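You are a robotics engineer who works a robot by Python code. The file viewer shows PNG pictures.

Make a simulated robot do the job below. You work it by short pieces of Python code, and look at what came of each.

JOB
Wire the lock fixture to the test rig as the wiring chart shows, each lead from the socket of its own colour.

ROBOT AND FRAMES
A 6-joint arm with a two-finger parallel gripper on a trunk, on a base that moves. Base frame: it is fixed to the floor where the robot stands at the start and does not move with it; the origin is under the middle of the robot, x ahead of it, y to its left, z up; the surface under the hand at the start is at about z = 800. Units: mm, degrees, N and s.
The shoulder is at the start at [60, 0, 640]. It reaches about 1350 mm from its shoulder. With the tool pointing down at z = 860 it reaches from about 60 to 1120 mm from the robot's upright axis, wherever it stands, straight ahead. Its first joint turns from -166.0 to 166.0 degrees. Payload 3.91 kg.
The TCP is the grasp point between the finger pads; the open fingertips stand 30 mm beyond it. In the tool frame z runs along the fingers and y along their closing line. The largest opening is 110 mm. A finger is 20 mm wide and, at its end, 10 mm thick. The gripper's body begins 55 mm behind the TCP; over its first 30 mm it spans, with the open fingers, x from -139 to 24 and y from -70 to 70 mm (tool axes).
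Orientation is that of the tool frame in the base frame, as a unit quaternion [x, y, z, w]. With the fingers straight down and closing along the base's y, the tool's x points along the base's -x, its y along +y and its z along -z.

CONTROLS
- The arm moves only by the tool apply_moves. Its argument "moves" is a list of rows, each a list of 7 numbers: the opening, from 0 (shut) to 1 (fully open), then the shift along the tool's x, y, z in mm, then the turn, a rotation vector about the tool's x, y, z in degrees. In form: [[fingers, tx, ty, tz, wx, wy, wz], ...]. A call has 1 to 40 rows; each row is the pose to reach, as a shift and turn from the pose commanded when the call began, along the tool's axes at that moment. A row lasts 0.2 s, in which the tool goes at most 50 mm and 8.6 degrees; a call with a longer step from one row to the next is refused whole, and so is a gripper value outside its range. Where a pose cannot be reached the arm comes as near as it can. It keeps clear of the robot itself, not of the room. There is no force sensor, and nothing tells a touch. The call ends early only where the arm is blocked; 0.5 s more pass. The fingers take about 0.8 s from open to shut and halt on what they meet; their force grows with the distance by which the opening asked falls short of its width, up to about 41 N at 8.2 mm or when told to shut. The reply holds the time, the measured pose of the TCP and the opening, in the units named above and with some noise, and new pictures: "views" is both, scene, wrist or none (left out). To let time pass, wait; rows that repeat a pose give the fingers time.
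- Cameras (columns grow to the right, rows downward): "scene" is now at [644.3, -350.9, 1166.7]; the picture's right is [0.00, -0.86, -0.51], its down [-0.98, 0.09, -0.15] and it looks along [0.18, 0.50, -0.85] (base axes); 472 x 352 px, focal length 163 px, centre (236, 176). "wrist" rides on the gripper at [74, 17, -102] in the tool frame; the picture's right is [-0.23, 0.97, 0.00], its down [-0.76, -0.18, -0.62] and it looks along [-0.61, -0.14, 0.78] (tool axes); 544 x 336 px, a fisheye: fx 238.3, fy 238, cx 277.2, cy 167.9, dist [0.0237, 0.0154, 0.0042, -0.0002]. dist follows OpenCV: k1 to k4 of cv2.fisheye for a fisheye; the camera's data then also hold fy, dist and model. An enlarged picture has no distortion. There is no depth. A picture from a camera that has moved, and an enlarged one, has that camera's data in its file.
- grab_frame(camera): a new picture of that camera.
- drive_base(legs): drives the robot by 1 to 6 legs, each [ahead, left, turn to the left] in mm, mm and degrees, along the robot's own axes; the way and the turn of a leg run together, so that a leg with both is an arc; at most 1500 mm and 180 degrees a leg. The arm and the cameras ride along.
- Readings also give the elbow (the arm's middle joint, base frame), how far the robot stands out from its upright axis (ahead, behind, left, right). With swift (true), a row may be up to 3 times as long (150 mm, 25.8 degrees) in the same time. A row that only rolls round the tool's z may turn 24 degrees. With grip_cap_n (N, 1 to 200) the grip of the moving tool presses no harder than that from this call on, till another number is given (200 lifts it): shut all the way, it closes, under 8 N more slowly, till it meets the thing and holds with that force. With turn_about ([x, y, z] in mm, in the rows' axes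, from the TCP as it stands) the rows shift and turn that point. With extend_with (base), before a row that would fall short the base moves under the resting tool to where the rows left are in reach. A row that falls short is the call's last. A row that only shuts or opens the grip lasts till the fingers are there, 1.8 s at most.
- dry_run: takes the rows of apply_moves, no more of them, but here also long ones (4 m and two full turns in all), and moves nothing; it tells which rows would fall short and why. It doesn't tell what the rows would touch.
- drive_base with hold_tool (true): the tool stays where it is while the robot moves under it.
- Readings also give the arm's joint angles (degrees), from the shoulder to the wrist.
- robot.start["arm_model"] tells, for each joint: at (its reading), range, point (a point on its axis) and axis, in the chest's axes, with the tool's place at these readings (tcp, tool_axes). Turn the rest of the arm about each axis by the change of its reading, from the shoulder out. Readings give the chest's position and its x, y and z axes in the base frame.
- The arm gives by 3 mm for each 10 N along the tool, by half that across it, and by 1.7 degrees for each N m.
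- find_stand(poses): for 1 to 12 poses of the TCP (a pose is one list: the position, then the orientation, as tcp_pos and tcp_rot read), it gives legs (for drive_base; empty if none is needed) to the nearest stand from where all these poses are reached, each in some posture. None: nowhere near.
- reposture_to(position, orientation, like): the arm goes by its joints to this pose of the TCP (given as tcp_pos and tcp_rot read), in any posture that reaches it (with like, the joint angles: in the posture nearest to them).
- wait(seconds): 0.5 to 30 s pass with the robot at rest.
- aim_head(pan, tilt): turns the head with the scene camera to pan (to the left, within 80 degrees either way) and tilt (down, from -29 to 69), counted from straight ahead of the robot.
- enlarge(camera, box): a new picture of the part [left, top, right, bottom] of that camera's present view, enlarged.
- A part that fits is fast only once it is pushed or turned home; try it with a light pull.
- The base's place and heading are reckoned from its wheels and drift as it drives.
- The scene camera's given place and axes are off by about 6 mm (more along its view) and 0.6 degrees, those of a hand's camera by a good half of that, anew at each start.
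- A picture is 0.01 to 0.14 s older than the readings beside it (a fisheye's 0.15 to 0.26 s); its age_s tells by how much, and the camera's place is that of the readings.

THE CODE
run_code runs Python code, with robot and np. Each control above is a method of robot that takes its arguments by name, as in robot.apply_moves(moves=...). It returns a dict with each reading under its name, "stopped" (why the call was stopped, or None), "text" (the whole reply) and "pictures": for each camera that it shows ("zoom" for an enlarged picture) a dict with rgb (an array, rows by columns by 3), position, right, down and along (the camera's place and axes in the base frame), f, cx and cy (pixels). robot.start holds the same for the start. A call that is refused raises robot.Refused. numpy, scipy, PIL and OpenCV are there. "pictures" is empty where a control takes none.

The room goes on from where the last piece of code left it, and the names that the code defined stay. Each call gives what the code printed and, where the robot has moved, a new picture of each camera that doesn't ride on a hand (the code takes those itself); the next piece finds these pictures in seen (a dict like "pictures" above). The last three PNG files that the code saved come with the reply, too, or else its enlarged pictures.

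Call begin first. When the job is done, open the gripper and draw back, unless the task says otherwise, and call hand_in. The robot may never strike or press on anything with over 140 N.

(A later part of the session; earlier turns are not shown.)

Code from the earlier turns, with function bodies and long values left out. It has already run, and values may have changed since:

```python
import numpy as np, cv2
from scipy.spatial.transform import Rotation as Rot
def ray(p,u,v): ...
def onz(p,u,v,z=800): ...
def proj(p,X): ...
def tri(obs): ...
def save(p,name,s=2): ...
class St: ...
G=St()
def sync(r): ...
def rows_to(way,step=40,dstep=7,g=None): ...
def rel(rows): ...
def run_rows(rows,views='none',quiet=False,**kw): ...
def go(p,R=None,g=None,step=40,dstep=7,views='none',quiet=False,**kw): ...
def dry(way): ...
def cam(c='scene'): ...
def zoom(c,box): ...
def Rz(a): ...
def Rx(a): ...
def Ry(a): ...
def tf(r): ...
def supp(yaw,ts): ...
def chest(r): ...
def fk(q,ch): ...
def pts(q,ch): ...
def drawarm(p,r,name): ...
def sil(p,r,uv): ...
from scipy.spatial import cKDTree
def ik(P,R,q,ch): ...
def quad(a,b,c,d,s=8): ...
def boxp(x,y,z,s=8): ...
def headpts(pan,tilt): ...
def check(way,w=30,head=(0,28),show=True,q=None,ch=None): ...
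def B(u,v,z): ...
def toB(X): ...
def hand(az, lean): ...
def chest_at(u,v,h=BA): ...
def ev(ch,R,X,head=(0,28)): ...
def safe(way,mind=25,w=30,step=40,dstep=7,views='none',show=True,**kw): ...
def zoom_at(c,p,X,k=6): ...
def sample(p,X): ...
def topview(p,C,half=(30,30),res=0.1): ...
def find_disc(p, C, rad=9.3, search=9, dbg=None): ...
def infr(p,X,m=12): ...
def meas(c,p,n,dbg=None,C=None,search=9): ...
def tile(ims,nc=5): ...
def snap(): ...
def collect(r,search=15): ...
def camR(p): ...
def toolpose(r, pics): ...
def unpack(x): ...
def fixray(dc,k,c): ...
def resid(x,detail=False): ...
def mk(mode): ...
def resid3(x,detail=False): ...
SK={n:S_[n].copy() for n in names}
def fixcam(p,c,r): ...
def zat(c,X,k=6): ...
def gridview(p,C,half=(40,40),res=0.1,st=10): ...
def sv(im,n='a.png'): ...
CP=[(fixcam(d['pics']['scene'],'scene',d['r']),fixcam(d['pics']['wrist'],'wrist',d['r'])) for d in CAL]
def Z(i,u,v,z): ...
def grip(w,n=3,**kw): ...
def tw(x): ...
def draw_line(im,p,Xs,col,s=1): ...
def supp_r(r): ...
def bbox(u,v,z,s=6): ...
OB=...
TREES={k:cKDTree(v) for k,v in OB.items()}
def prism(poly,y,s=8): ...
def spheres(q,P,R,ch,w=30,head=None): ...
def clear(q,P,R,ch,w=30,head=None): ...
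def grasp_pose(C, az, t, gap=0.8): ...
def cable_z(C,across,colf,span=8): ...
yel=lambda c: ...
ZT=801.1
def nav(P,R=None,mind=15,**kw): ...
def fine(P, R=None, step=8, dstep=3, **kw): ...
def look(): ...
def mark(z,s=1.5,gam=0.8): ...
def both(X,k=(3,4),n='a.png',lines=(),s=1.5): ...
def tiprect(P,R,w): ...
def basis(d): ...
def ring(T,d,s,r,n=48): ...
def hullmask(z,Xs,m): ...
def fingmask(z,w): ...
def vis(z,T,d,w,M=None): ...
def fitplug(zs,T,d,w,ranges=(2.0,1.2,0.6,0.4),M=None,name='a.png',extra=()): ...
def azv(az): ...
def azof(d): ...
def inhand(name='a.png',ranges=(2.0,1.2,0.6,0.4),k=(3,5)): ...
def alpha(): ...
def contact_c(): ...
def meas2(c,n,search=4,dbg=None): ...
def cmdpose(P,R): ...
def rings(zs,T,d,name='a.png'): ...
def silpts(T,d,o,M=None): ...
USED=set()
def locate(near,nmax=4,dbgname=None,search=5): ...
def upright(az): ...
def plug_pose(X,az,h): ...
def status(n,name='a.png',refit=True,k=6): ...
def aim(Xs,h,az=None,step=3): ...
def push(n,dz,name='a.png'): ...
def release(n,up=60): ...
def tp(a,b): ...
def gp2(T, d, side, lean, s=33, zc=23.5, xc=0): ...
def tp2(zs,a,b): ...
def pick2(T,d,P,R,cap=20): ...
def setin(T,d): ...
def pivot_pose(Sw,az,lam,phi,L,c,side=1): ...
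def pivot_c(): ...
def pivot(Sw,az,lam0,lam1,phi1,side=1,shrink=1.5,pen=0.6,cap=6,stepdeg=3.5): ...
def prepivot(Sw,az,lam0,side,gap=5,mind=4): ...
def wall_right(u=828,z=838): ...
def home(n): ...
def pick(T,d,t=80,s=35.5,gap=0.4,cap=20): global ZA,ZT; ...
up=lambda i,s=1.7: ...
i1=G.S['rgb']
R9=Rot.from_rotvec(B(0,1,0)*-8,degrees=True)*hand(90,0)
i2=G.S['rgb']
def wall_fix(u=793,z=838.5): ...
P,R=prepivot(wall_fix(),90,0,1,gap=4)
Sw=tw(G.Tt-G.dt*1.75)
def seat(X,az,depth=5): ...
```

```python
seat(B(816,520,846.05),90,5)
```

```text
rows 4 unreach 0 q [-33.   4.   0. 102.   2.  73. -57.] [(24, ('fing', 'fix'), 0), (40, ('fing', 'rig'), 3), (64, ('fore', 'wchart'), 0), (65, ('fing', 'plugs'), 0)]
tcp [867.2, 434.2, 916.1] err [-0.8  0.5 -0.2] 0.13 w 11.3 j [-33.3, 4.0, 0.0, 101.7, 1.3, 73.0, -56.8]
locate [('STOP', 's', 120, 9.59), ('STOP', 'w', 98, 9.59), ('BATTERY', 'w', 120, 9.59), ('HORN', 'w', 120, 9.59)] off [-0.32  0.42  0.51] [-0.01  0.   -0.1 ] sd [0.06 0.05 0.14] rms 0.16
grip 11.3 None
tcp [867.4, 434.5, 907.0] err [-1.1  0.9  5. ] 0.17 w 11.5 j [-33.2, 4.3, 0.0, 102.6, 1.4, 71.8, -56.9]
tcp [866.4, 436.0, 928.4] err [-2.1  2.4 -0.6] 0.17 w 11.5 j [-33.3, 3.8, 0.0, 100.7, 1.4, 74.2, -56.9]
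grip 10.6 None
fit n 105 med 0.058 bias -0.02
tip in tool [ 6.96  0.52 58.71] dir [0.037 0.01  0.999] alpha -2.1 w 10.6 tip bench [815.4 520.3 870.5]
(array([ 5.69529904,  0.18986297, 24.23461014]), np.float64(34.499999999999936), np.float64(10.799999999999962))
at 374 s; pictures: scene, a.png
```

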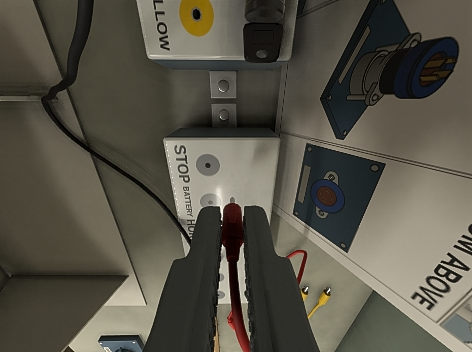

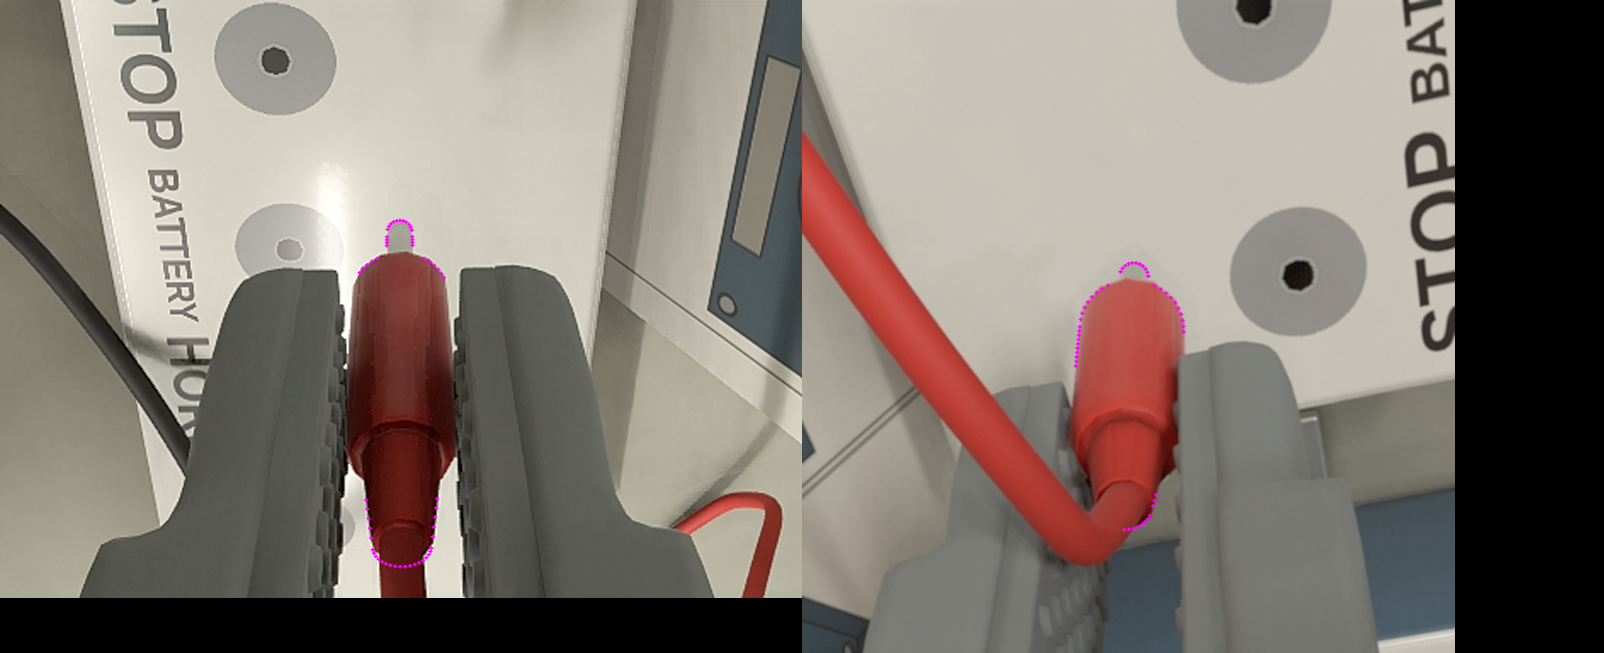

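```python
def approach(n,az,mind=4):
    P,R=plug_pose(SK[n]+G.off,az,24);nav(P,R,step=10,mind=mind)
    P,R=plug_pose(SK[n]+G.off,az,8);nav(P,R,step=6,mind=mind)
    Xs=status(n,'c.png');aim(Xs,2.5,az);Xs=status(n,'b.png');return Xs
def enter(n,Xs):
    e=tw(G.Tt)-Xs
    if np.hypot(*e[:2])>0.9:
        aim(Xs,2.2);Xs=status(n,'b.png');e=tw(G.Tt)-Xs
    if np.hypot(*e[:2])<0.9:
        P=Xs-G.Rm.apply(G.Tt)
        run_rows(rows_to([cmdpose(P+[0,0,1],G.Rm),cmdpose(P+[0,0,-6],G.Rm)],1.5))
        Xs=status(n,'a.png')
    return Xs
Xs=approach('BATTERY',90);Xs=enter('BATTERY',Xs)
```

```text
rows 2 unreach 0 q [-32.   1.   0. 104.   2.  73. -58.] [(53, ('fing', 'rig'), 0), (65, ('fing', 'plugs'), 1), (68, ('fore', 'wchart'), 1), (86, ('fing', 'fix'), 0)]
tcp [844.1, 416.7, 929.3] err [-0.8  0.7 -0.2] 0.06 w 10.6 j [-32.7, 0.9, 0.0, 103.9, 1.6, 73.4, -57.4]
rows 1 unreach 0 q [-32.   1.   0. 105.   2.  72. -58.] [(37, ('fing', 'rig'), 0), (57, ('fore', 'wchart'), 0), (63, ('fing', 'plugs'), 0), (81, ('head', 'fix'), 0)]
tcp [843.5, 416.5, 912.8] err [-1.4  0.5 -0.7] 0.06 w 10.6 j [-32.7, 1.2, 0.0, 105.3, 1.6, 71.7, -57.5]
fit n 103 med 0.07 bias -0.06
tip in tool [ 7.15  0.49 58.74] dir [0.043 0.009 0.999] alpha -2.4 w 10.6 tip bench [793.5 500.2 853.7]
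locate [('BATTERY', 's', 112, 9.56), ('STOP', 's', 120, 9.56), ('BATTERY', 'w', 95, 9.57), ('HORN', 'w', 120, 9.57)] off [-0.6   0.44  0.03] [-0.01  0.    0.01] sd [0.04 0.05 0.13] rms 0.13
BATTERY tip-socket (u,v,z) [-1.25  0.18  7.65] tilt [-0.  -0.3]
tcp [844.9, 415.6, 909.0] err [-1.2  0.2  0.6] 0.27 w 10.6 j [-32.6, 1.4, 0.0, 105.6, 1.6, 71.3, -57.6]
fit n 105 med 0.057 bias -0.02
tip in tool [ 7.12  0.47 58.74] dir [0.041 0.009 0.999] alpha -2.4 w 10.6 tip bench [795.3 499.5 850. ]
locate [('BATTERY', 's', 86, 9.72), ('STOP', 's', 120, 9.72), ('BATTERY', 'w', 91, 9.66), ('HORN', 'w', 120, 9.68)] off [-0.42 -0.    1.33] [-0.01  0.    0.04] sd [0.05 0.05 0.17] rms 0.07
BATTERY tip-socket (u,v,z) [ 0.27 -0.08  2.65] tilt [ 0.02 -0.23]
tcp [844.9, 415.9, 900.8] err [-0.9  0.4  1.1] 0.29 w 10.6 j [-32.6, 1.5, 0.0, 106.3, 1.6, 70.4, -57.6]
fit n 100 med 0.071 bias 0.02
tip in tool [ 7.19  0.49 59.  ] dir [0.041 0.009 0.999] alpha -2.3 w 10.6 tip bench [795.3 499.7 841.4]
locate [('BATTERY', 's', 78, 9.47), ('STOP', 's', 120, 9.48), ('BATTERY', 'w', 92, 9.52), ('HORN', 'w', 120, 9.51)] off [-0.1   0.33  0.03] [-0.01  0.    0.02] sd [0.05 0.05 0.15] rms 0.11
BATTERY tip-socket (u,v,z) [-0.03 -0.17 -4.73] tilt [ 0.19 -0.19]
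at 380 s; pictures: scene, c.png, b.png, a.png
```

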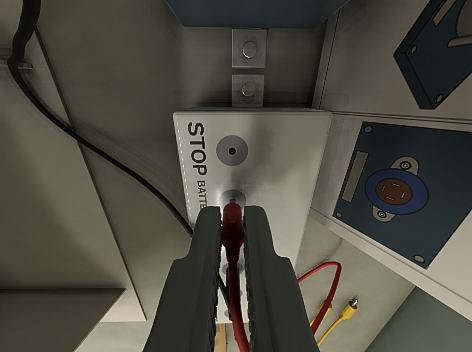

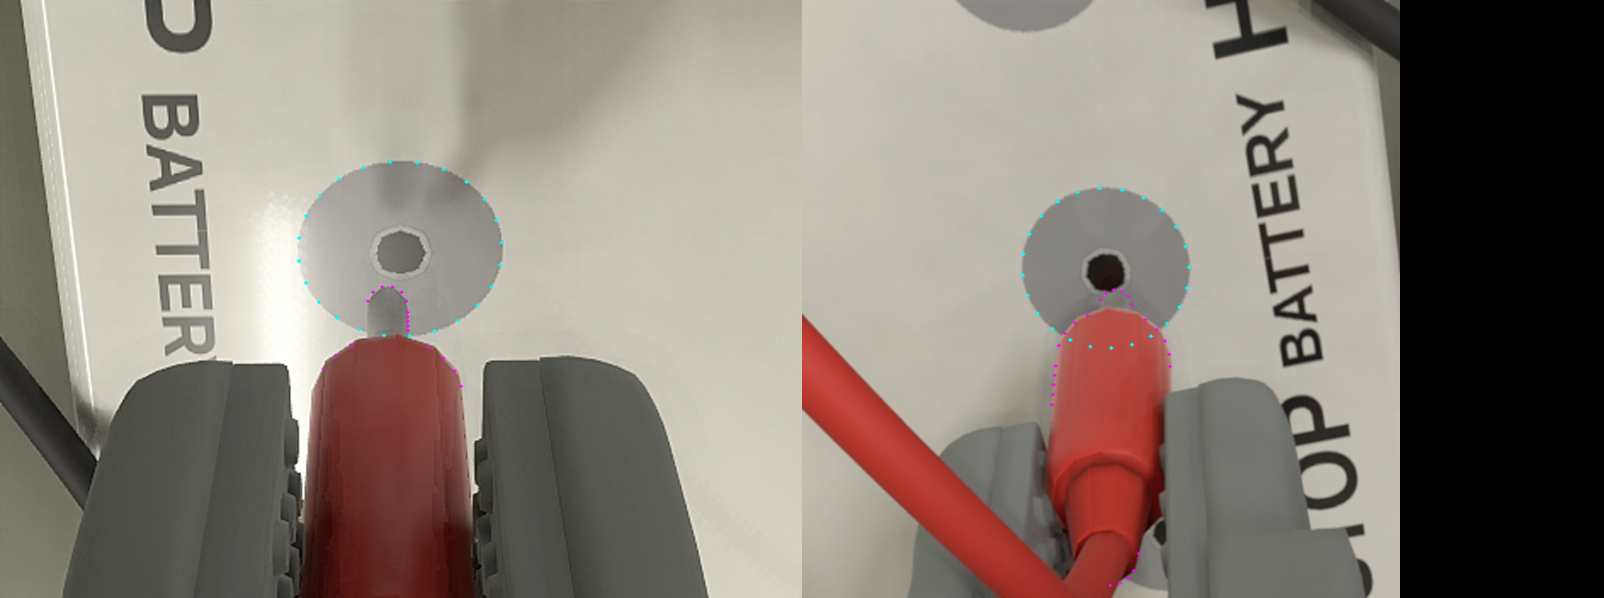

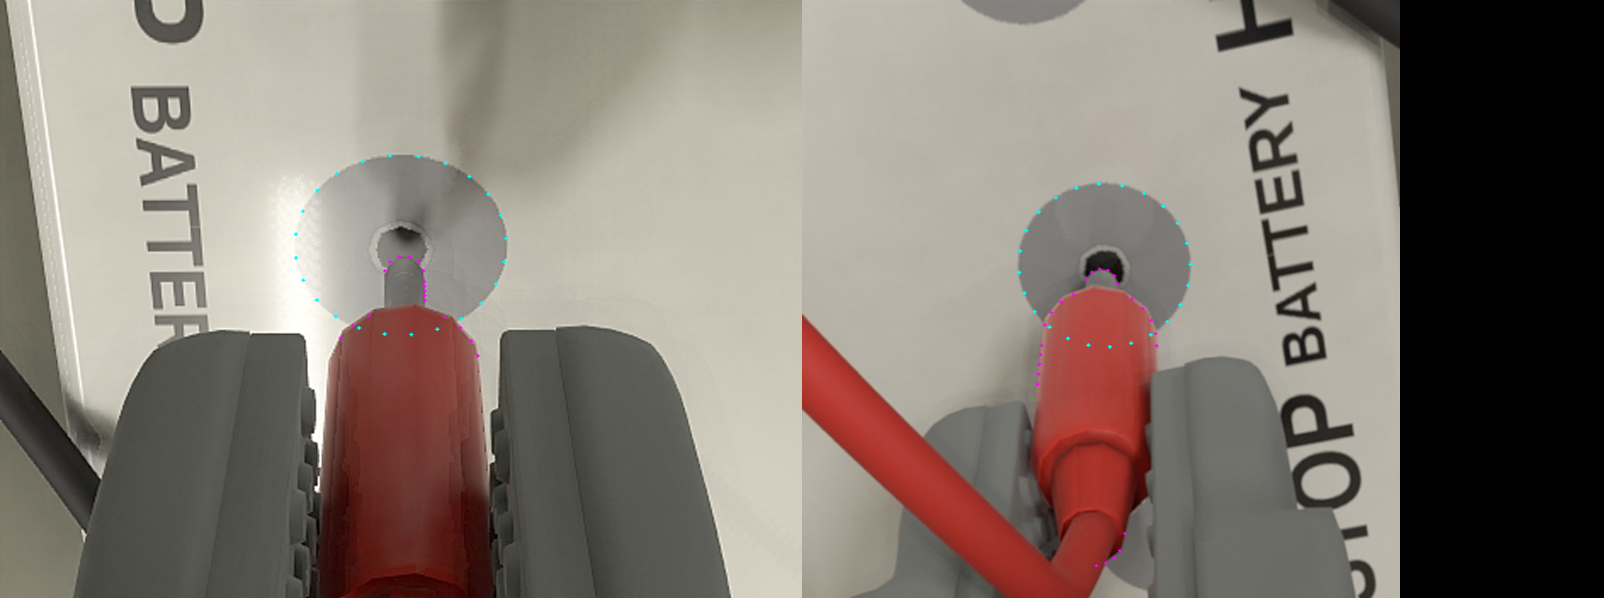

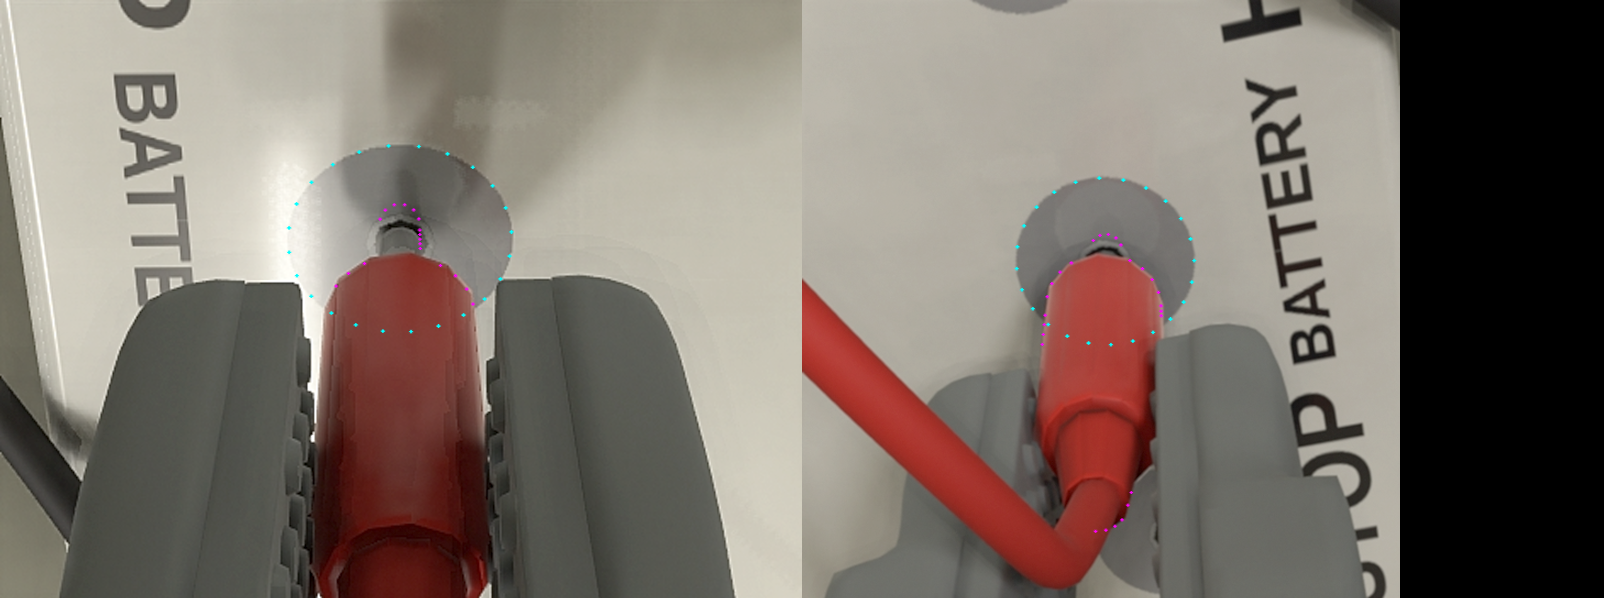

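```python
home('BATTERY')
```

```text
tcp [844.7, 415.2, 891.4] err [-1.1 -0.3  6.7] 0.29 w 10.6 j [-32.6, 1.8, 0.0, 107.0, 1.6, 69.4, -57.6]
fit n 104 med 0.054 bias 0.02
tip in tool [ 6.99  0.55 58.85] dir [0.038 0.01  0.999] alpha -2.2 w 10.6 tip bench [795.1 499.2 832.3]
locate [('STOP', 's', 120, 9.62), ('BATTERY', 'w', 81, 9.6), ('HORN', 'w', 120, 9.6)] off [-0.22 -0.38  0.13] [-0.    0.    0.02] sd [0.05 0.05 0.15] rms 0.05
BATTERY tip-socket (u,v,z) [-9.000e-02  1.000e-02 -1.386e+01] tilt [ 0.1  -0.06]
tcp [844.6, 415.2, 891.4] err [-1.2 -0.3  9.7] 0.4 w 10.6 j [-32.6, 1.8, 0.0, 107.0, 1.6, 69.3, -57.7]
fit n 99 med 0.06 bias 0.02
tip in tool [ 6.94  0.41 59.  ] dir [0.037 0.007 0.999] alpha -2.1 w 10.6 tip bench [795.2 499.2 832.2]
locate [('STOP', 's', 120, 9.61), ('BATTERY', 'w', 81, 9.6), ('HORN', 'w', 120, 9.59)] off [-0.24 -0.43  0.12] [-0.    0.    0.03] sd [0.05 0.05 0.16] rms 0.07
BATTERY tip-socket (u,v,z) [  0.05   0.03 -14.  ] tilt [ 0.36 -0.02]
tcp [844.8, 415.2, 891.4] err [-1.  -0.3 -1.3] 0.12 w 10.6 j [-32.6, 1.7, 0.0, 107.0, 1.6, 69.5, -57.7]
fit n 103 med 0.061 bias 0.02
tip in tool [ 6.99  0.44 58.95] dir [0.037 0.008 0.999] alpha -2.1 w 10.6 tip bench [795.1 499.4 832.2]
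locate [('STOP', 's', 120, 9.62), ('BATTERY', 'w', 81, 9.61), ('HORN', 'w', 120, 9.58)] off [-0.27 -0.27  0.11] [ 0.   -0.    0.02] sd [0.05 0.05 0.16] rms 0.17
BATTERY tip-socket (u,v,z) [-1.000e-02  8.000e-02 -1.395e+01] tilt [0.06 0.17]
at 385 s; pictures: scene, b.png, a.png
```

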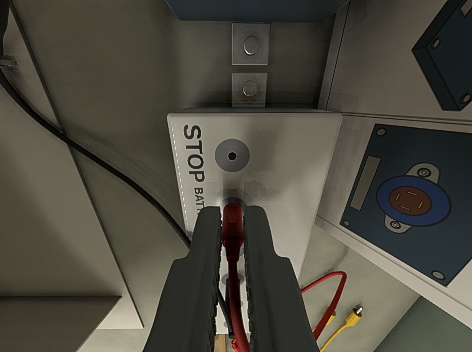

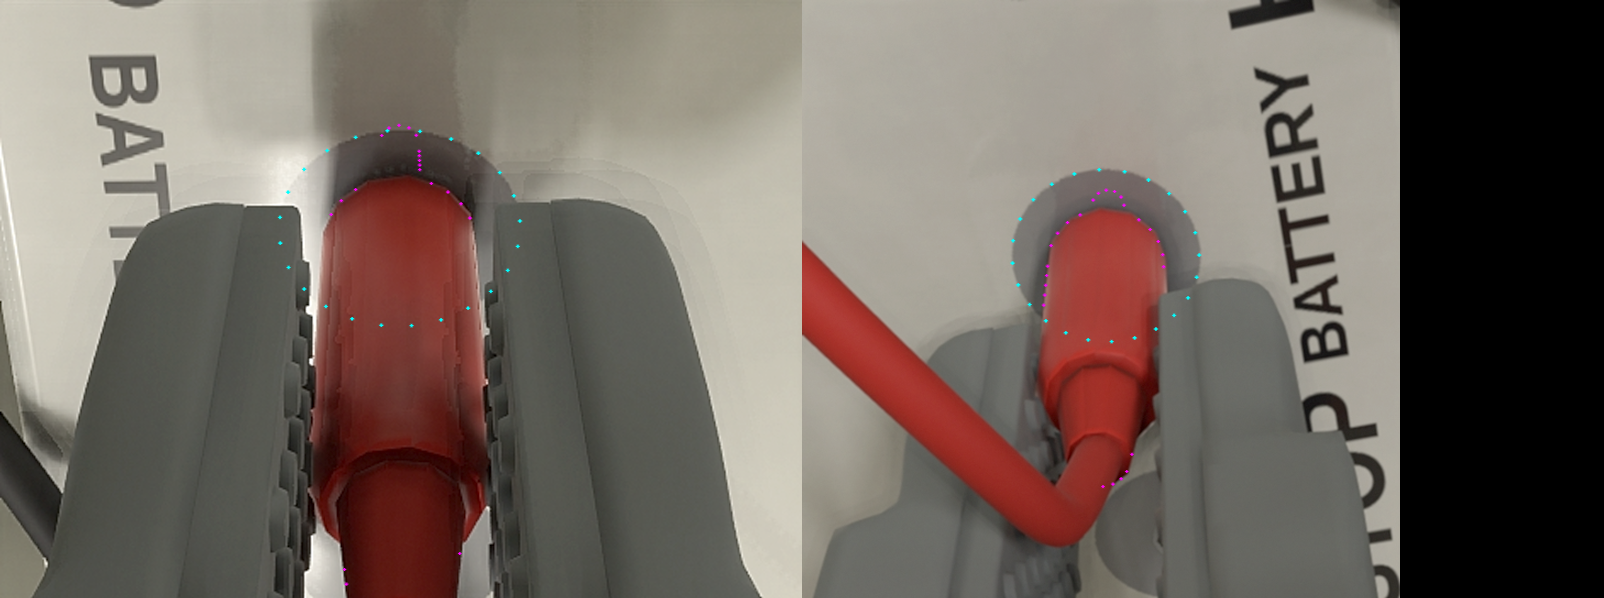

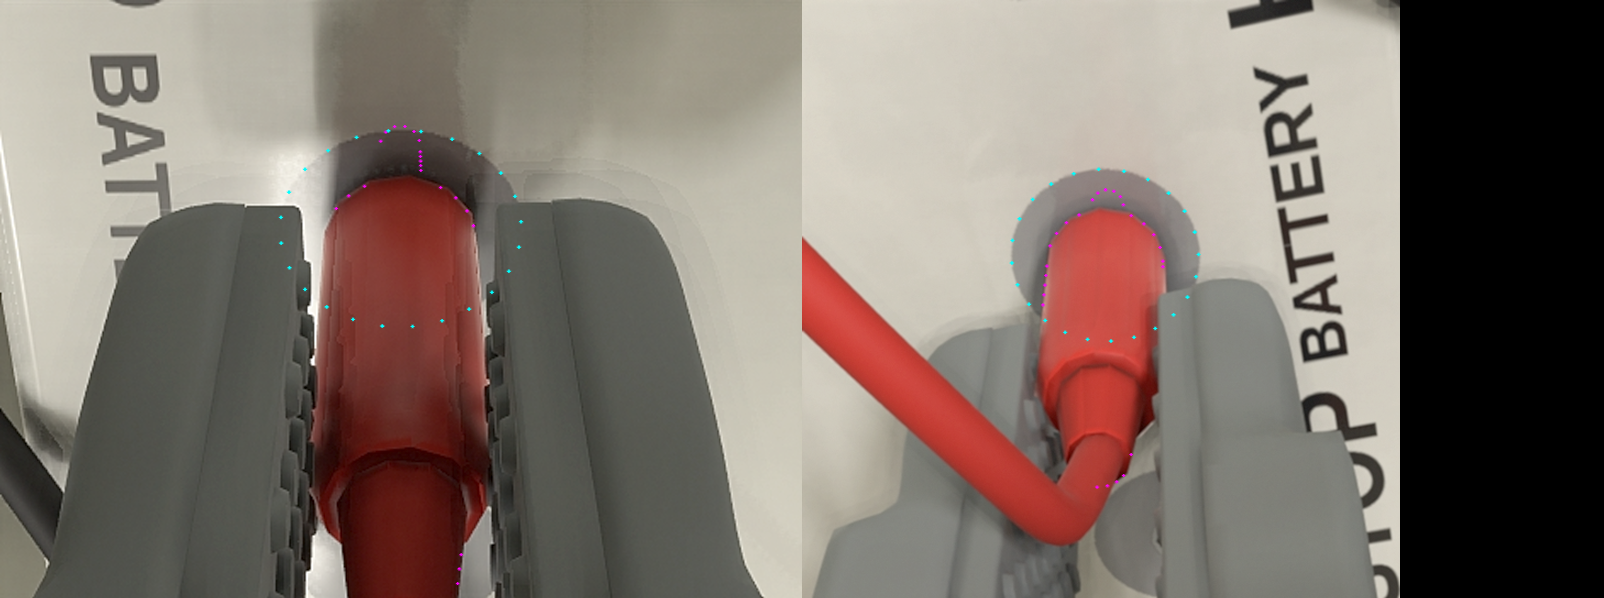

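```python
def upd_plugs():
    OB['plugs']=np.vstack([bbox([toB(SK[n])[0]-6,toB(SK[n])[0]+6],[toB(SK[n])[1]-6,toB(SK[n])[1]+6],[846,882],4) for n in USED]);TREES['plugs']=cKDTree(OB['plugs'])
release('BATTERY',80);upd_plugs()
grip(110,4)
nav(B(810,480,1050),hand(60,0));nav(B(870,260,1030),hand(0,0))
look();save(G.S,'a.png',3)
```

```text
grip 16.8 None
tcp [846.8, 431.1, 972.9] err [-0.7  0.7  1.7] 0.36 w 16.8 j [-33.8, 1.2, 0.0, 99.1, 1.5, 77.9, -56.2]
grip 109.9 None
rows 7 unreach 0 q [-30.   1.   0.  91.   0.  87. -30.] [(72, ('fing', 'ichart'), 0), (84, ('fing', 'plugs'), 0), (98, ('upper', 'wchart'), 0), (101, ('fing', 'wchart'), 1)]
tcp [856.1, 389.8, 1050.4] err [-1.   0.1  0.4] 0.39 w 109.9 j [-30.5, 0.6, 0.0, 91.6, -0.2, 87.6, -29.5]
rows 13 unreach 0 q [-8. -1.  0. 95.  0. 85.  8.] [(74, ('head', 'wall'), 12), (89, ('head', 'ichart'), 3), (100, ('fing', 'ichart'), 0), (101, ('upper', 'wchart'), 0)]
tcp [891.4, 165.1, 1030.8] err [-1.6  0.6  0.8] 0.28 w 109.9 j [-8.4, -1.1, 0.0, 95.4, 0.2, 85.6, 8.7]
at 397 s; pictures: scene, a.png
```

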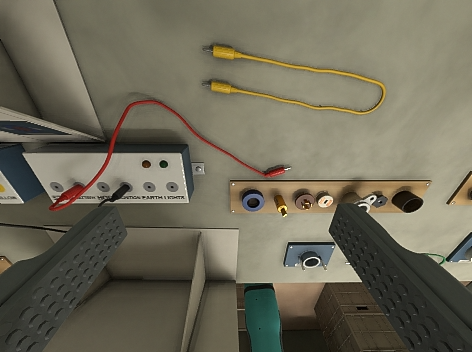

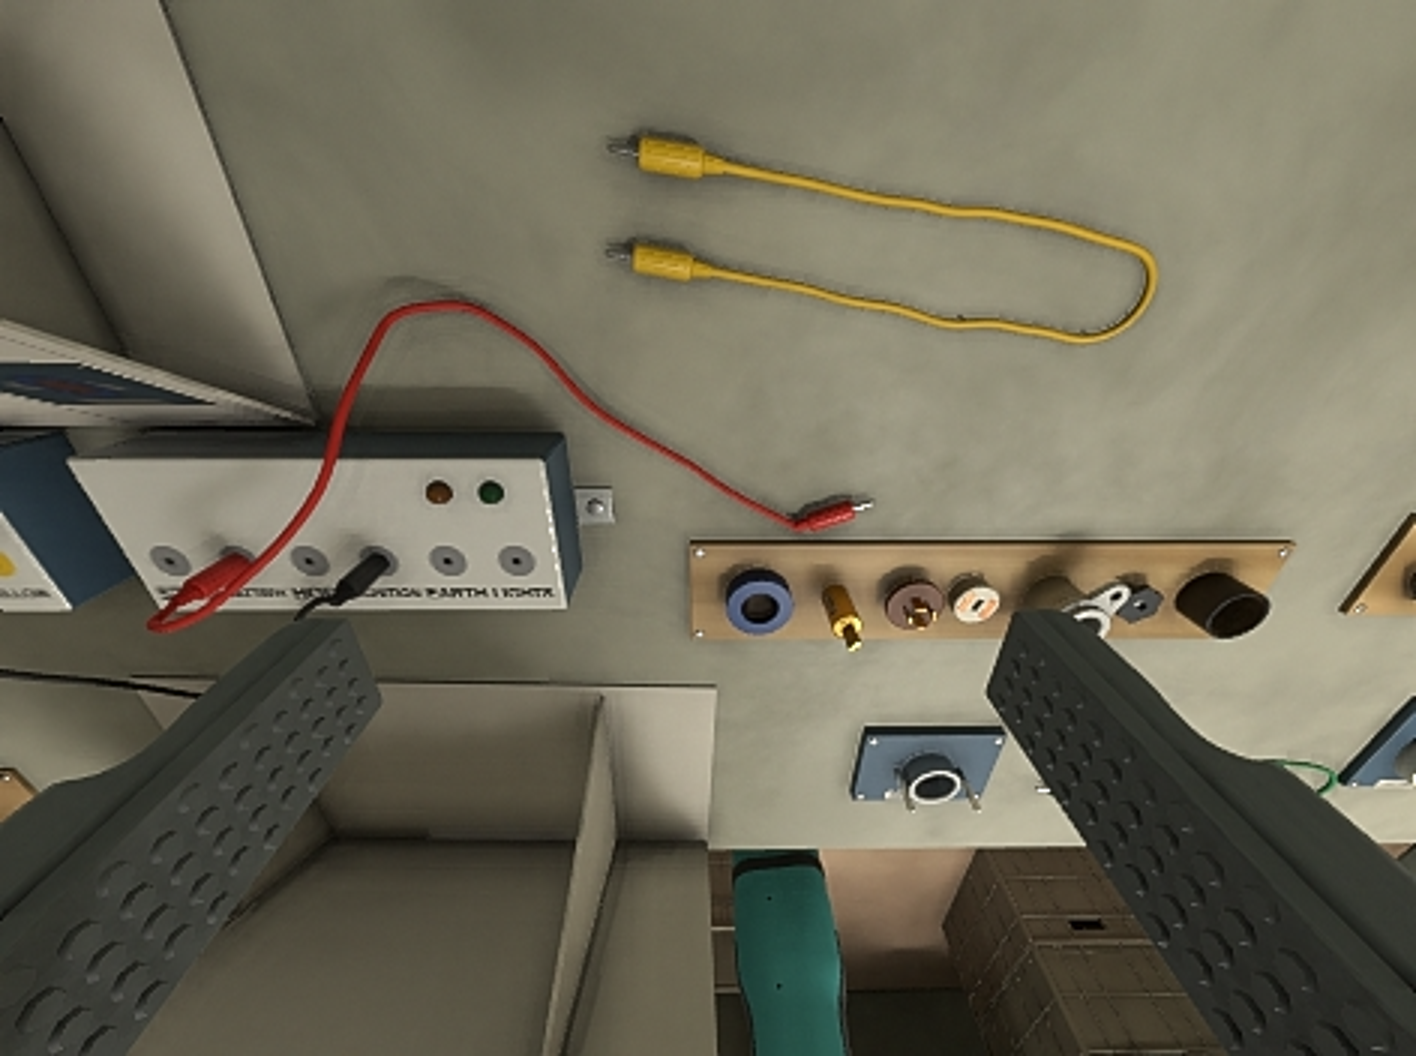

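```python
S_a=G.S
nav(B(870,180,960),hand(0,0));look()
z=zat('scene',B(805,205,805),2.2)
sv(gridview(z,B(810,215,805),(55,85),0.12),'a.png')
sv(tile([up(G.S['rgb'],2),up(G.W['rgb'],1.8)],2),'b.png')
```

```text
rows 6 unreach 0 q [ -0.  -1.   0. 103.   0.  78.   1.] [(74, ('head', 'wall'), 0), (105, ('upper', 'wchart'), 0), (110, ('fing', 'parts'), 5), (112, ('fore', 'wall'), 0)]
tcp [884.5, 83.8, 959.6] err [ 0.1 -1.2 -0.4] 0.26 w 109.9 j [-0.5, -1.3, 0.0, 103.1, 0.3, 78.2, 0.7]
at 399 s; pictures: scene, a.png, b.png
```

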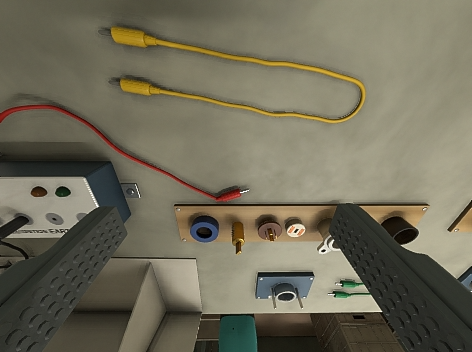

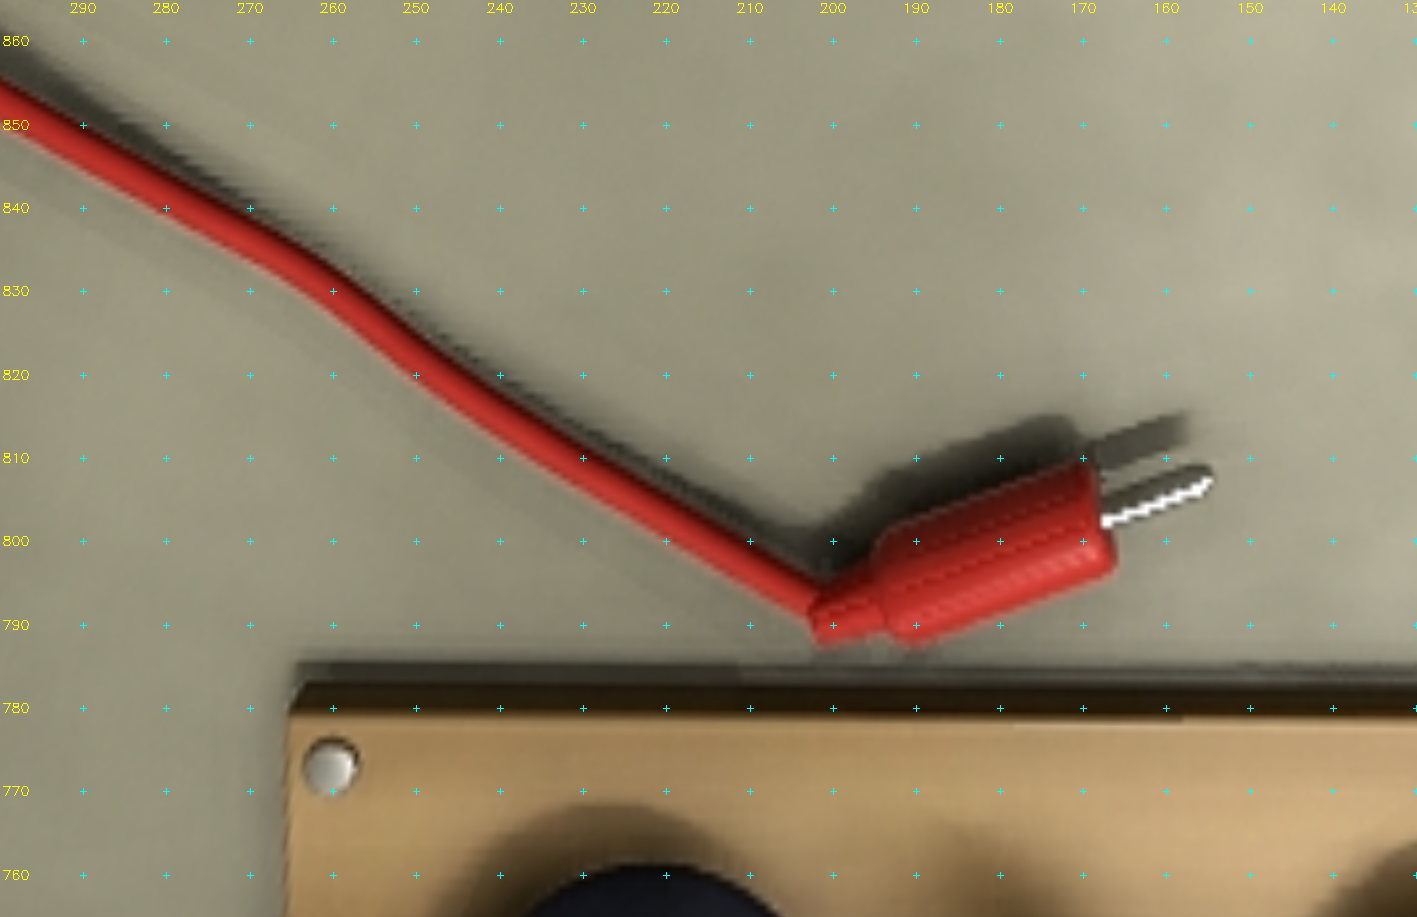

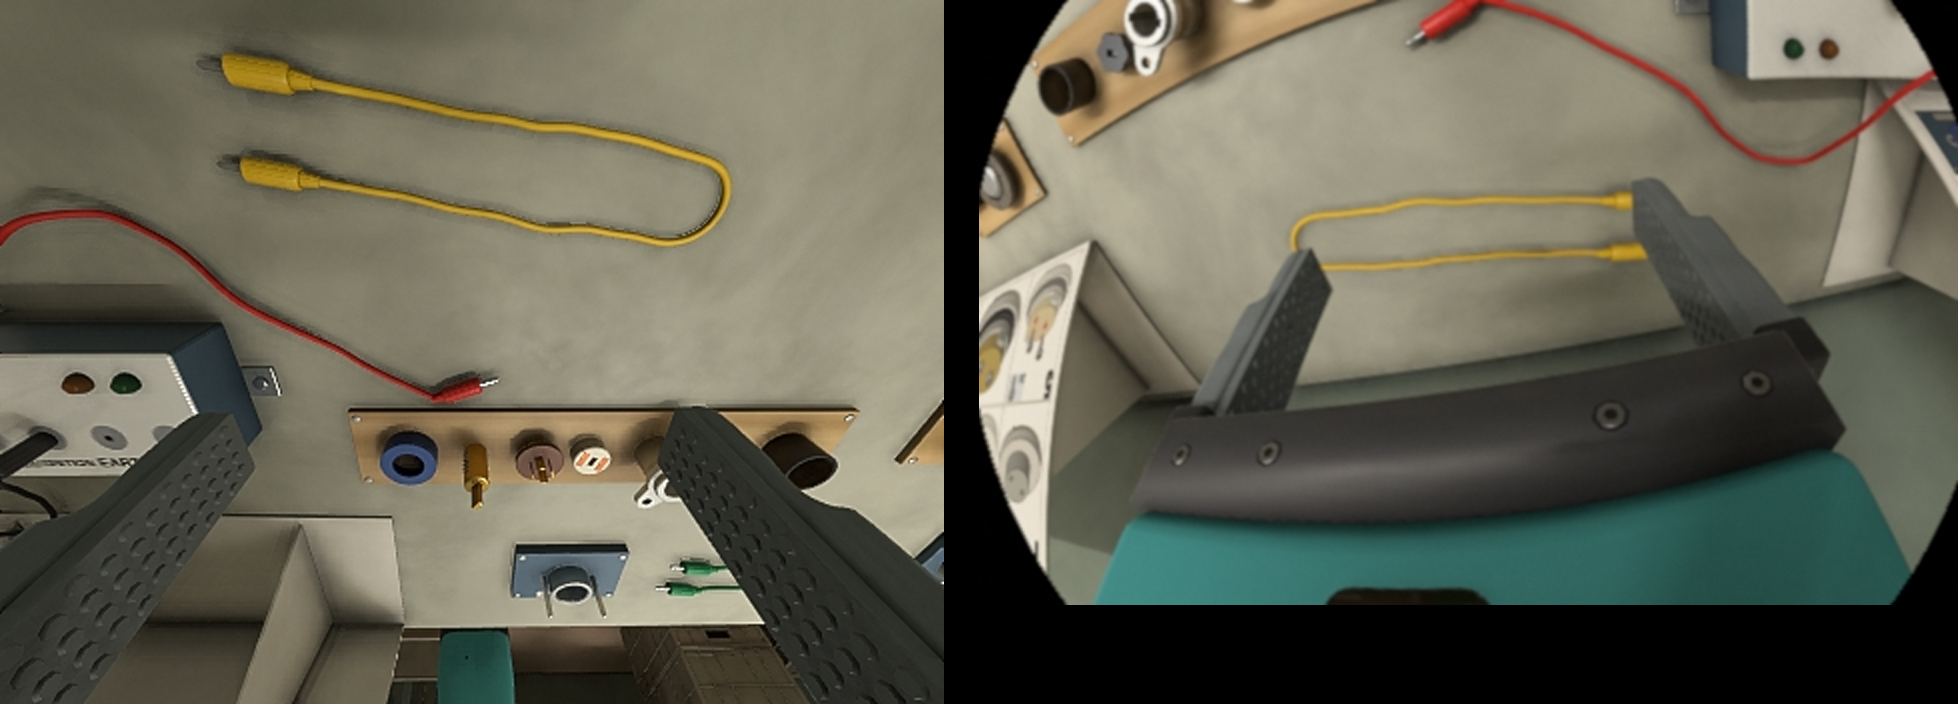

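```python
print('brass top',toB(tri([(S_a,853/3,645/3),(G.S,477/2,503/2)])[0]),'housing',toB(tri([(G.S,645/2,501/2),(CP[0][0],1299/3,490/3)])[0]),'nest pin',toB(tri([(S_a,912/3,808/3),(G.S,550/2,616/2)])[0]))
grip(16,4)
Pk=B(816.5,243,ZT+30.3);Rk=hand(58,0)
nav(B(830,230,930),Rk);nav(Pk+[0,0,28],Rk,mind=10)
look();both(Pk-[0,0,30],lines=tiprect(Pk,Rk,16))
```

```text
brass top [735.62372492 170.51480824 849.37971766] housing [722.19566081  46.74860763 838.34560101] nest pin [569.89366279 101.09441934 843.89539019]
grip 16.4 None
rows 12 unreach 0 q [ -6.  -4.   0. 109.   0.  75. -52.] [(51, ('fing', 'parts'), 11), (75, ('head', 'wall'), 0), (81, ('fore', 'wchart'), 11), (102, ('fing', 'rig'), 11)]
tcp [848.2, 139.2, 930.3] err [-1.8  0.2  0.3] 0.26 w 16.4 j [-6.1, -4.4, 0.0, 109.5, -0.3, 74.8, -51.6]
rows 4 unreach 0 q [ -7.  -3.   0. 116.   0.  67. -50.] [(22, ('fing', 'parts'), 3), (35, ('fore', 'wchart'), 3), (39, ('body', 'parts'), 3), (45, ('head', 'rig'), 3)]
tcp [838.9, 153.2, 860.3] err [ 0.9 -0.2  0.9] 0.36 w 16.4 j [-7.6, -3.7, 0.0, 116.3, -0.3, 67.2, -50.0]
at 404 s; pictures: scene, a.png
```

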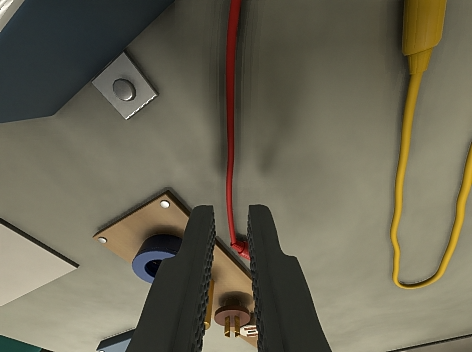

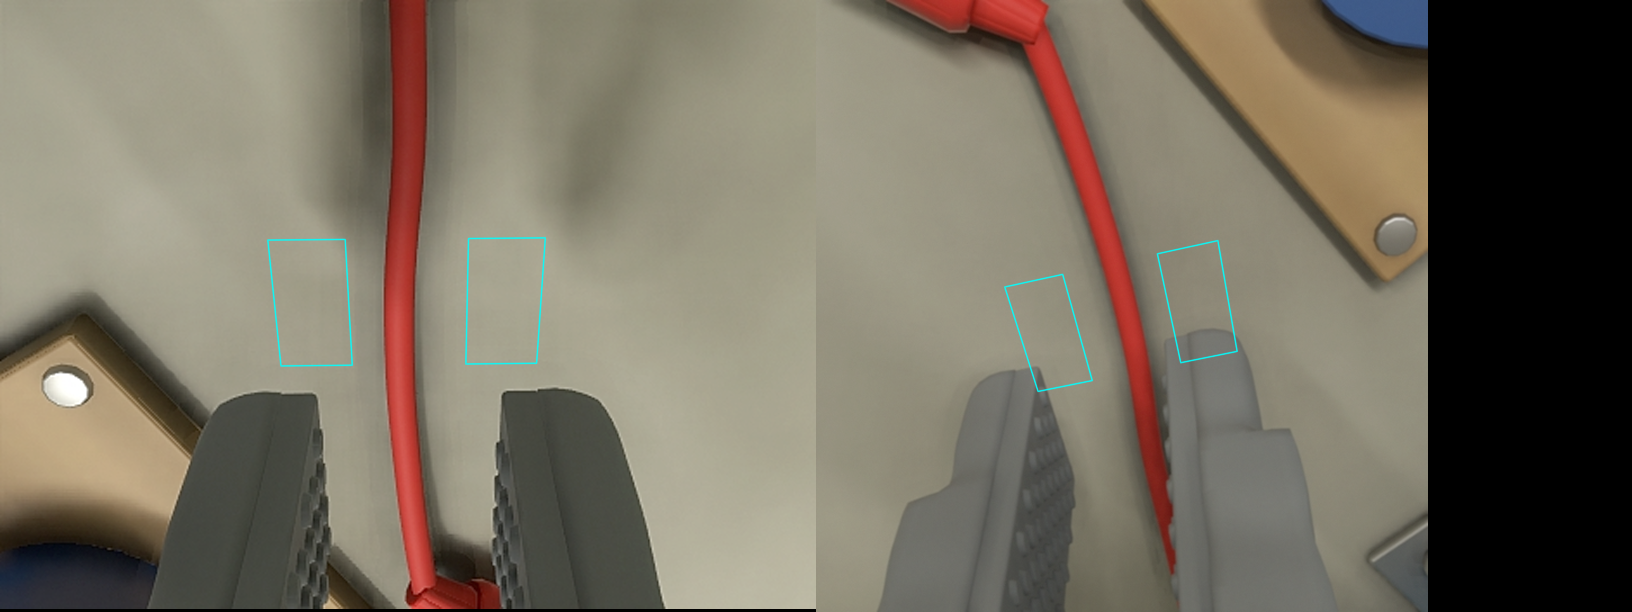

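```python
go(Pk+B(-0.7,0.7,0),Rk,step=6);grip(0,6,grip_cap_n=15)
go(G.pos+[0,0,3],step=3);nav(B(864,228,834.5),hand(75,0),step=5,dstep=2,mind=10)
go(G.pos+[0,0,-2],step=3);grip(14,4,grip_cap_n=200);go(G.pos+[0,0,40],step=8)
grip(26,2);nav(B(850,190,930),hand(0,0));nav(B(860,170,900),hand(-80,0))
look();sv(gridview(G.S,B(845,180,807),(70,85),0.14),'a.png')
```

```text
tcp [836.8, 154.6, 832.8] err [-0.5  0.4  1.4] 0.26 w 16.4 j [-7.7, -3.0, 0.0, 118.7, -0.3, 64.1, -49.9]
grip 3.2 None
tcp [835.4, 153.7, 834.0] err [-1.9 -0.5 -0.4] 0.11 w 3.2 j [-7.6, -3.0, 0.0, 118.5, -0.2, 64.4, -50.0]
rows 4 unreach 0 q [ -5.   2.   0. 114.   0.  65. -70.] [(15, ('body', 'parts'), 0), (25, ('head', 'rig'), 0), (28, ('fore', 'wchart'), 0), (30, ('fing', 'parts'), 0)]
tcp [882.5, 133.4, 833.6] err [-1.1  0.  -0.9] 0.27 w 3.2 j [-5.4, 1.3, 0.0, 113.8, 0.0, 65.0, -69.2]
tcp [883.2, 132.6, 831.7] err [-0.4 -0.8 -0.8] 0.27 w 3.2 j [-5.4, 1.3, 0.0, 113.9, 0.0, 64.7, -69.2]
grip 14.3 None
tcp [882.4, 133.3, 872.5] err [-1.2 -0.1  0. ] 0.31 w 14.3 j [-5.4, 0.1, 0.0, 110.8, 0.0, 69.1, -69.6]
grip 26.4 None
rows 16 unreach 0 q [ -2.  -2.   0. 108.   0.  75.   2.] [(62, ('fing', 'parts'), 2), (63, ('fore', 'wchart'), 0), (66, ('body', 'parts'), 0), (69, ('head', 'rig'), 0)]
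tcp [865.3, 97.2, 929.8] err [-0.2  0.1 -0.2] 0.16 w 26.4 j [-1.7, -2.8, 0.0, 107.8, -0.1, 74.7, 2.0]
rows 16 unreach 0 q [  0.  -1.   0. 109.   0.  72.  80.] [(63, ('fing', 'parts'), 15), (85, ('head', 'wall'), 3), (86, ('body', 'parts'), 15), (91, ('fore', 'wchart'), 15)]
tcp [873.1, 76.6, 899.8] err [-0.2  0.5 -0.2] 0.25 w 26.4 j [0.5, -1.3, 0.0, 109.4, 0.2, 71.6, 79.6]
at 421 s; pictures: scene, a.png
```

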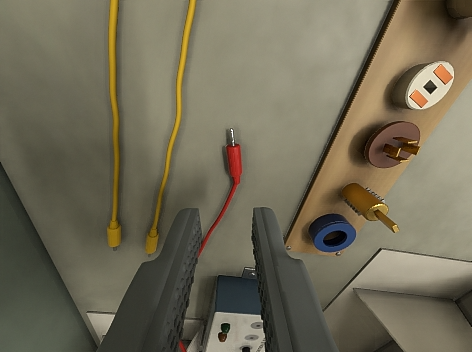

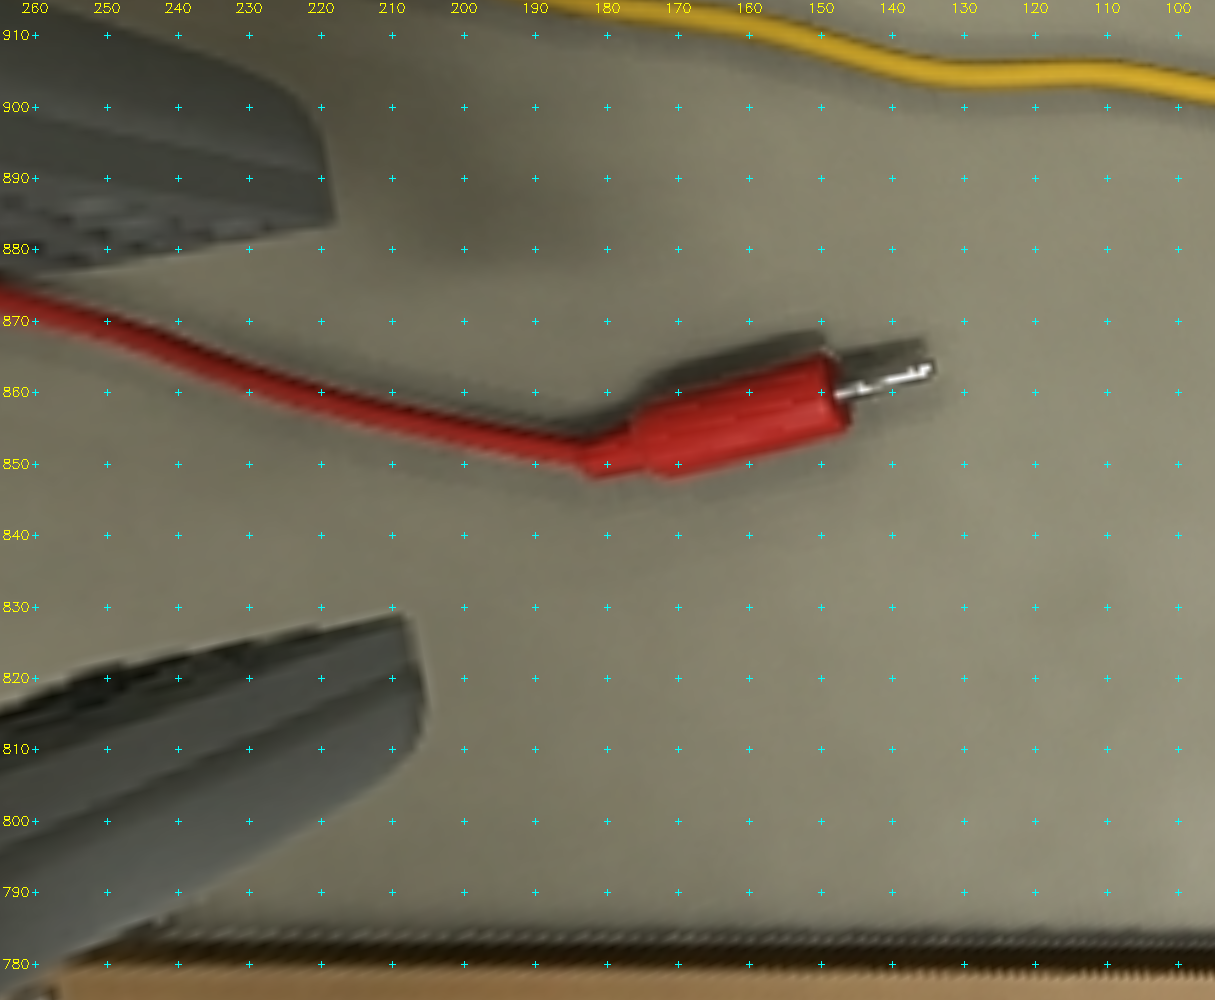

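```python
OB['parts']=np.vstack([bbox([712,768],[-70,245],[802,856],10),bbox([705,782],[-100,266],[802,809],10),bbox([530,610],[30,140],[802,850],10)]);TREES['parts']=cKDTree(OB['parts'])
def hover_fit(T,d,t=82,s=34.5,name='b.png',mind=10):
    P,R,c=grasp_pose(T-d*s,azof(d),t,0.4)
    nav(P-R.apply([0,0,28]),R,step=12,mind=mind)
    look();zs=[zat('scene',T-d*22,3.5),zat('wrist',T-d*22,5)]
    T,d=fitplug(zs,T,d,G.last['grip_width'],name=name);print(toB(T).round(2),round(azof(d),1),round(d[2],3));return T,d
T,d=hover_fit(B(863.5,134,807),azv(-76))
if abs(T[2]-807)<2 and abs(d[2])<0.06:
    pick(T,d,82,33.5,0.4);print(G.Tt,G.dt)
    go(G.pos+[0,0,40],step=8)
    inhand(ranges=(1.5,0.8,0.4));print(contact_c())
```

```text
rows 3 unreach 0 q [ -3.  -1.   0. 114.  -9.  66.  82.] [(51, ('fing', 'parts'), 2), (57, ('fore', 'wchart'), 2), (59, ('body', 'parts'), 2), (78, ('head', 'parts'), 2)]
tcp [867.2, 81.1, 860.3] err [-0.  -0.5 -0. ] 0.17 w 26.4 j [-3.0, -1.3, 0.0, 114.0, -8.7, 65.9, 82.6]
fit n 251 med 0.064 bias -0.02
[864.42 133.26 807.1 ] -74.8 -0.01
tcp [866.8, 76.1, 832.3] err [-0.7 -0.  -0.8] 0.22 w 26.4 j [-2.5, -0.4, 0.0, 116.0, -8.9, 62.8, 81.4]
grip 10.9 None
[-3.31255903e+01  7.95379803e-14  3.08458807e+01] [-9.88823590e-01 -9.52592001e-17  1.49090268e-01]
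tcp [867.0, 76.9, 872.5] err [-0.5  0.8 -0.6] 0.3 w 10.9 j [-2.4, -1.6, 0.0, 112.9, -8.6, 67.2, 80.6]
fit n 112 med 0.035 bias -0.02
tip in tool [-33.02   0.43  30.11] dir [-0.989  0.006  0.151] alpha 81.3 w 10.9 tip bench [863.7 134.5 847.6]
(array([-1.63338011,  0.22866185, 25.31526935]), np.float64(31.749999999999943), np.float64(16.29999999999994))
at 429 s; pictures: scene, b.png, a.png
```

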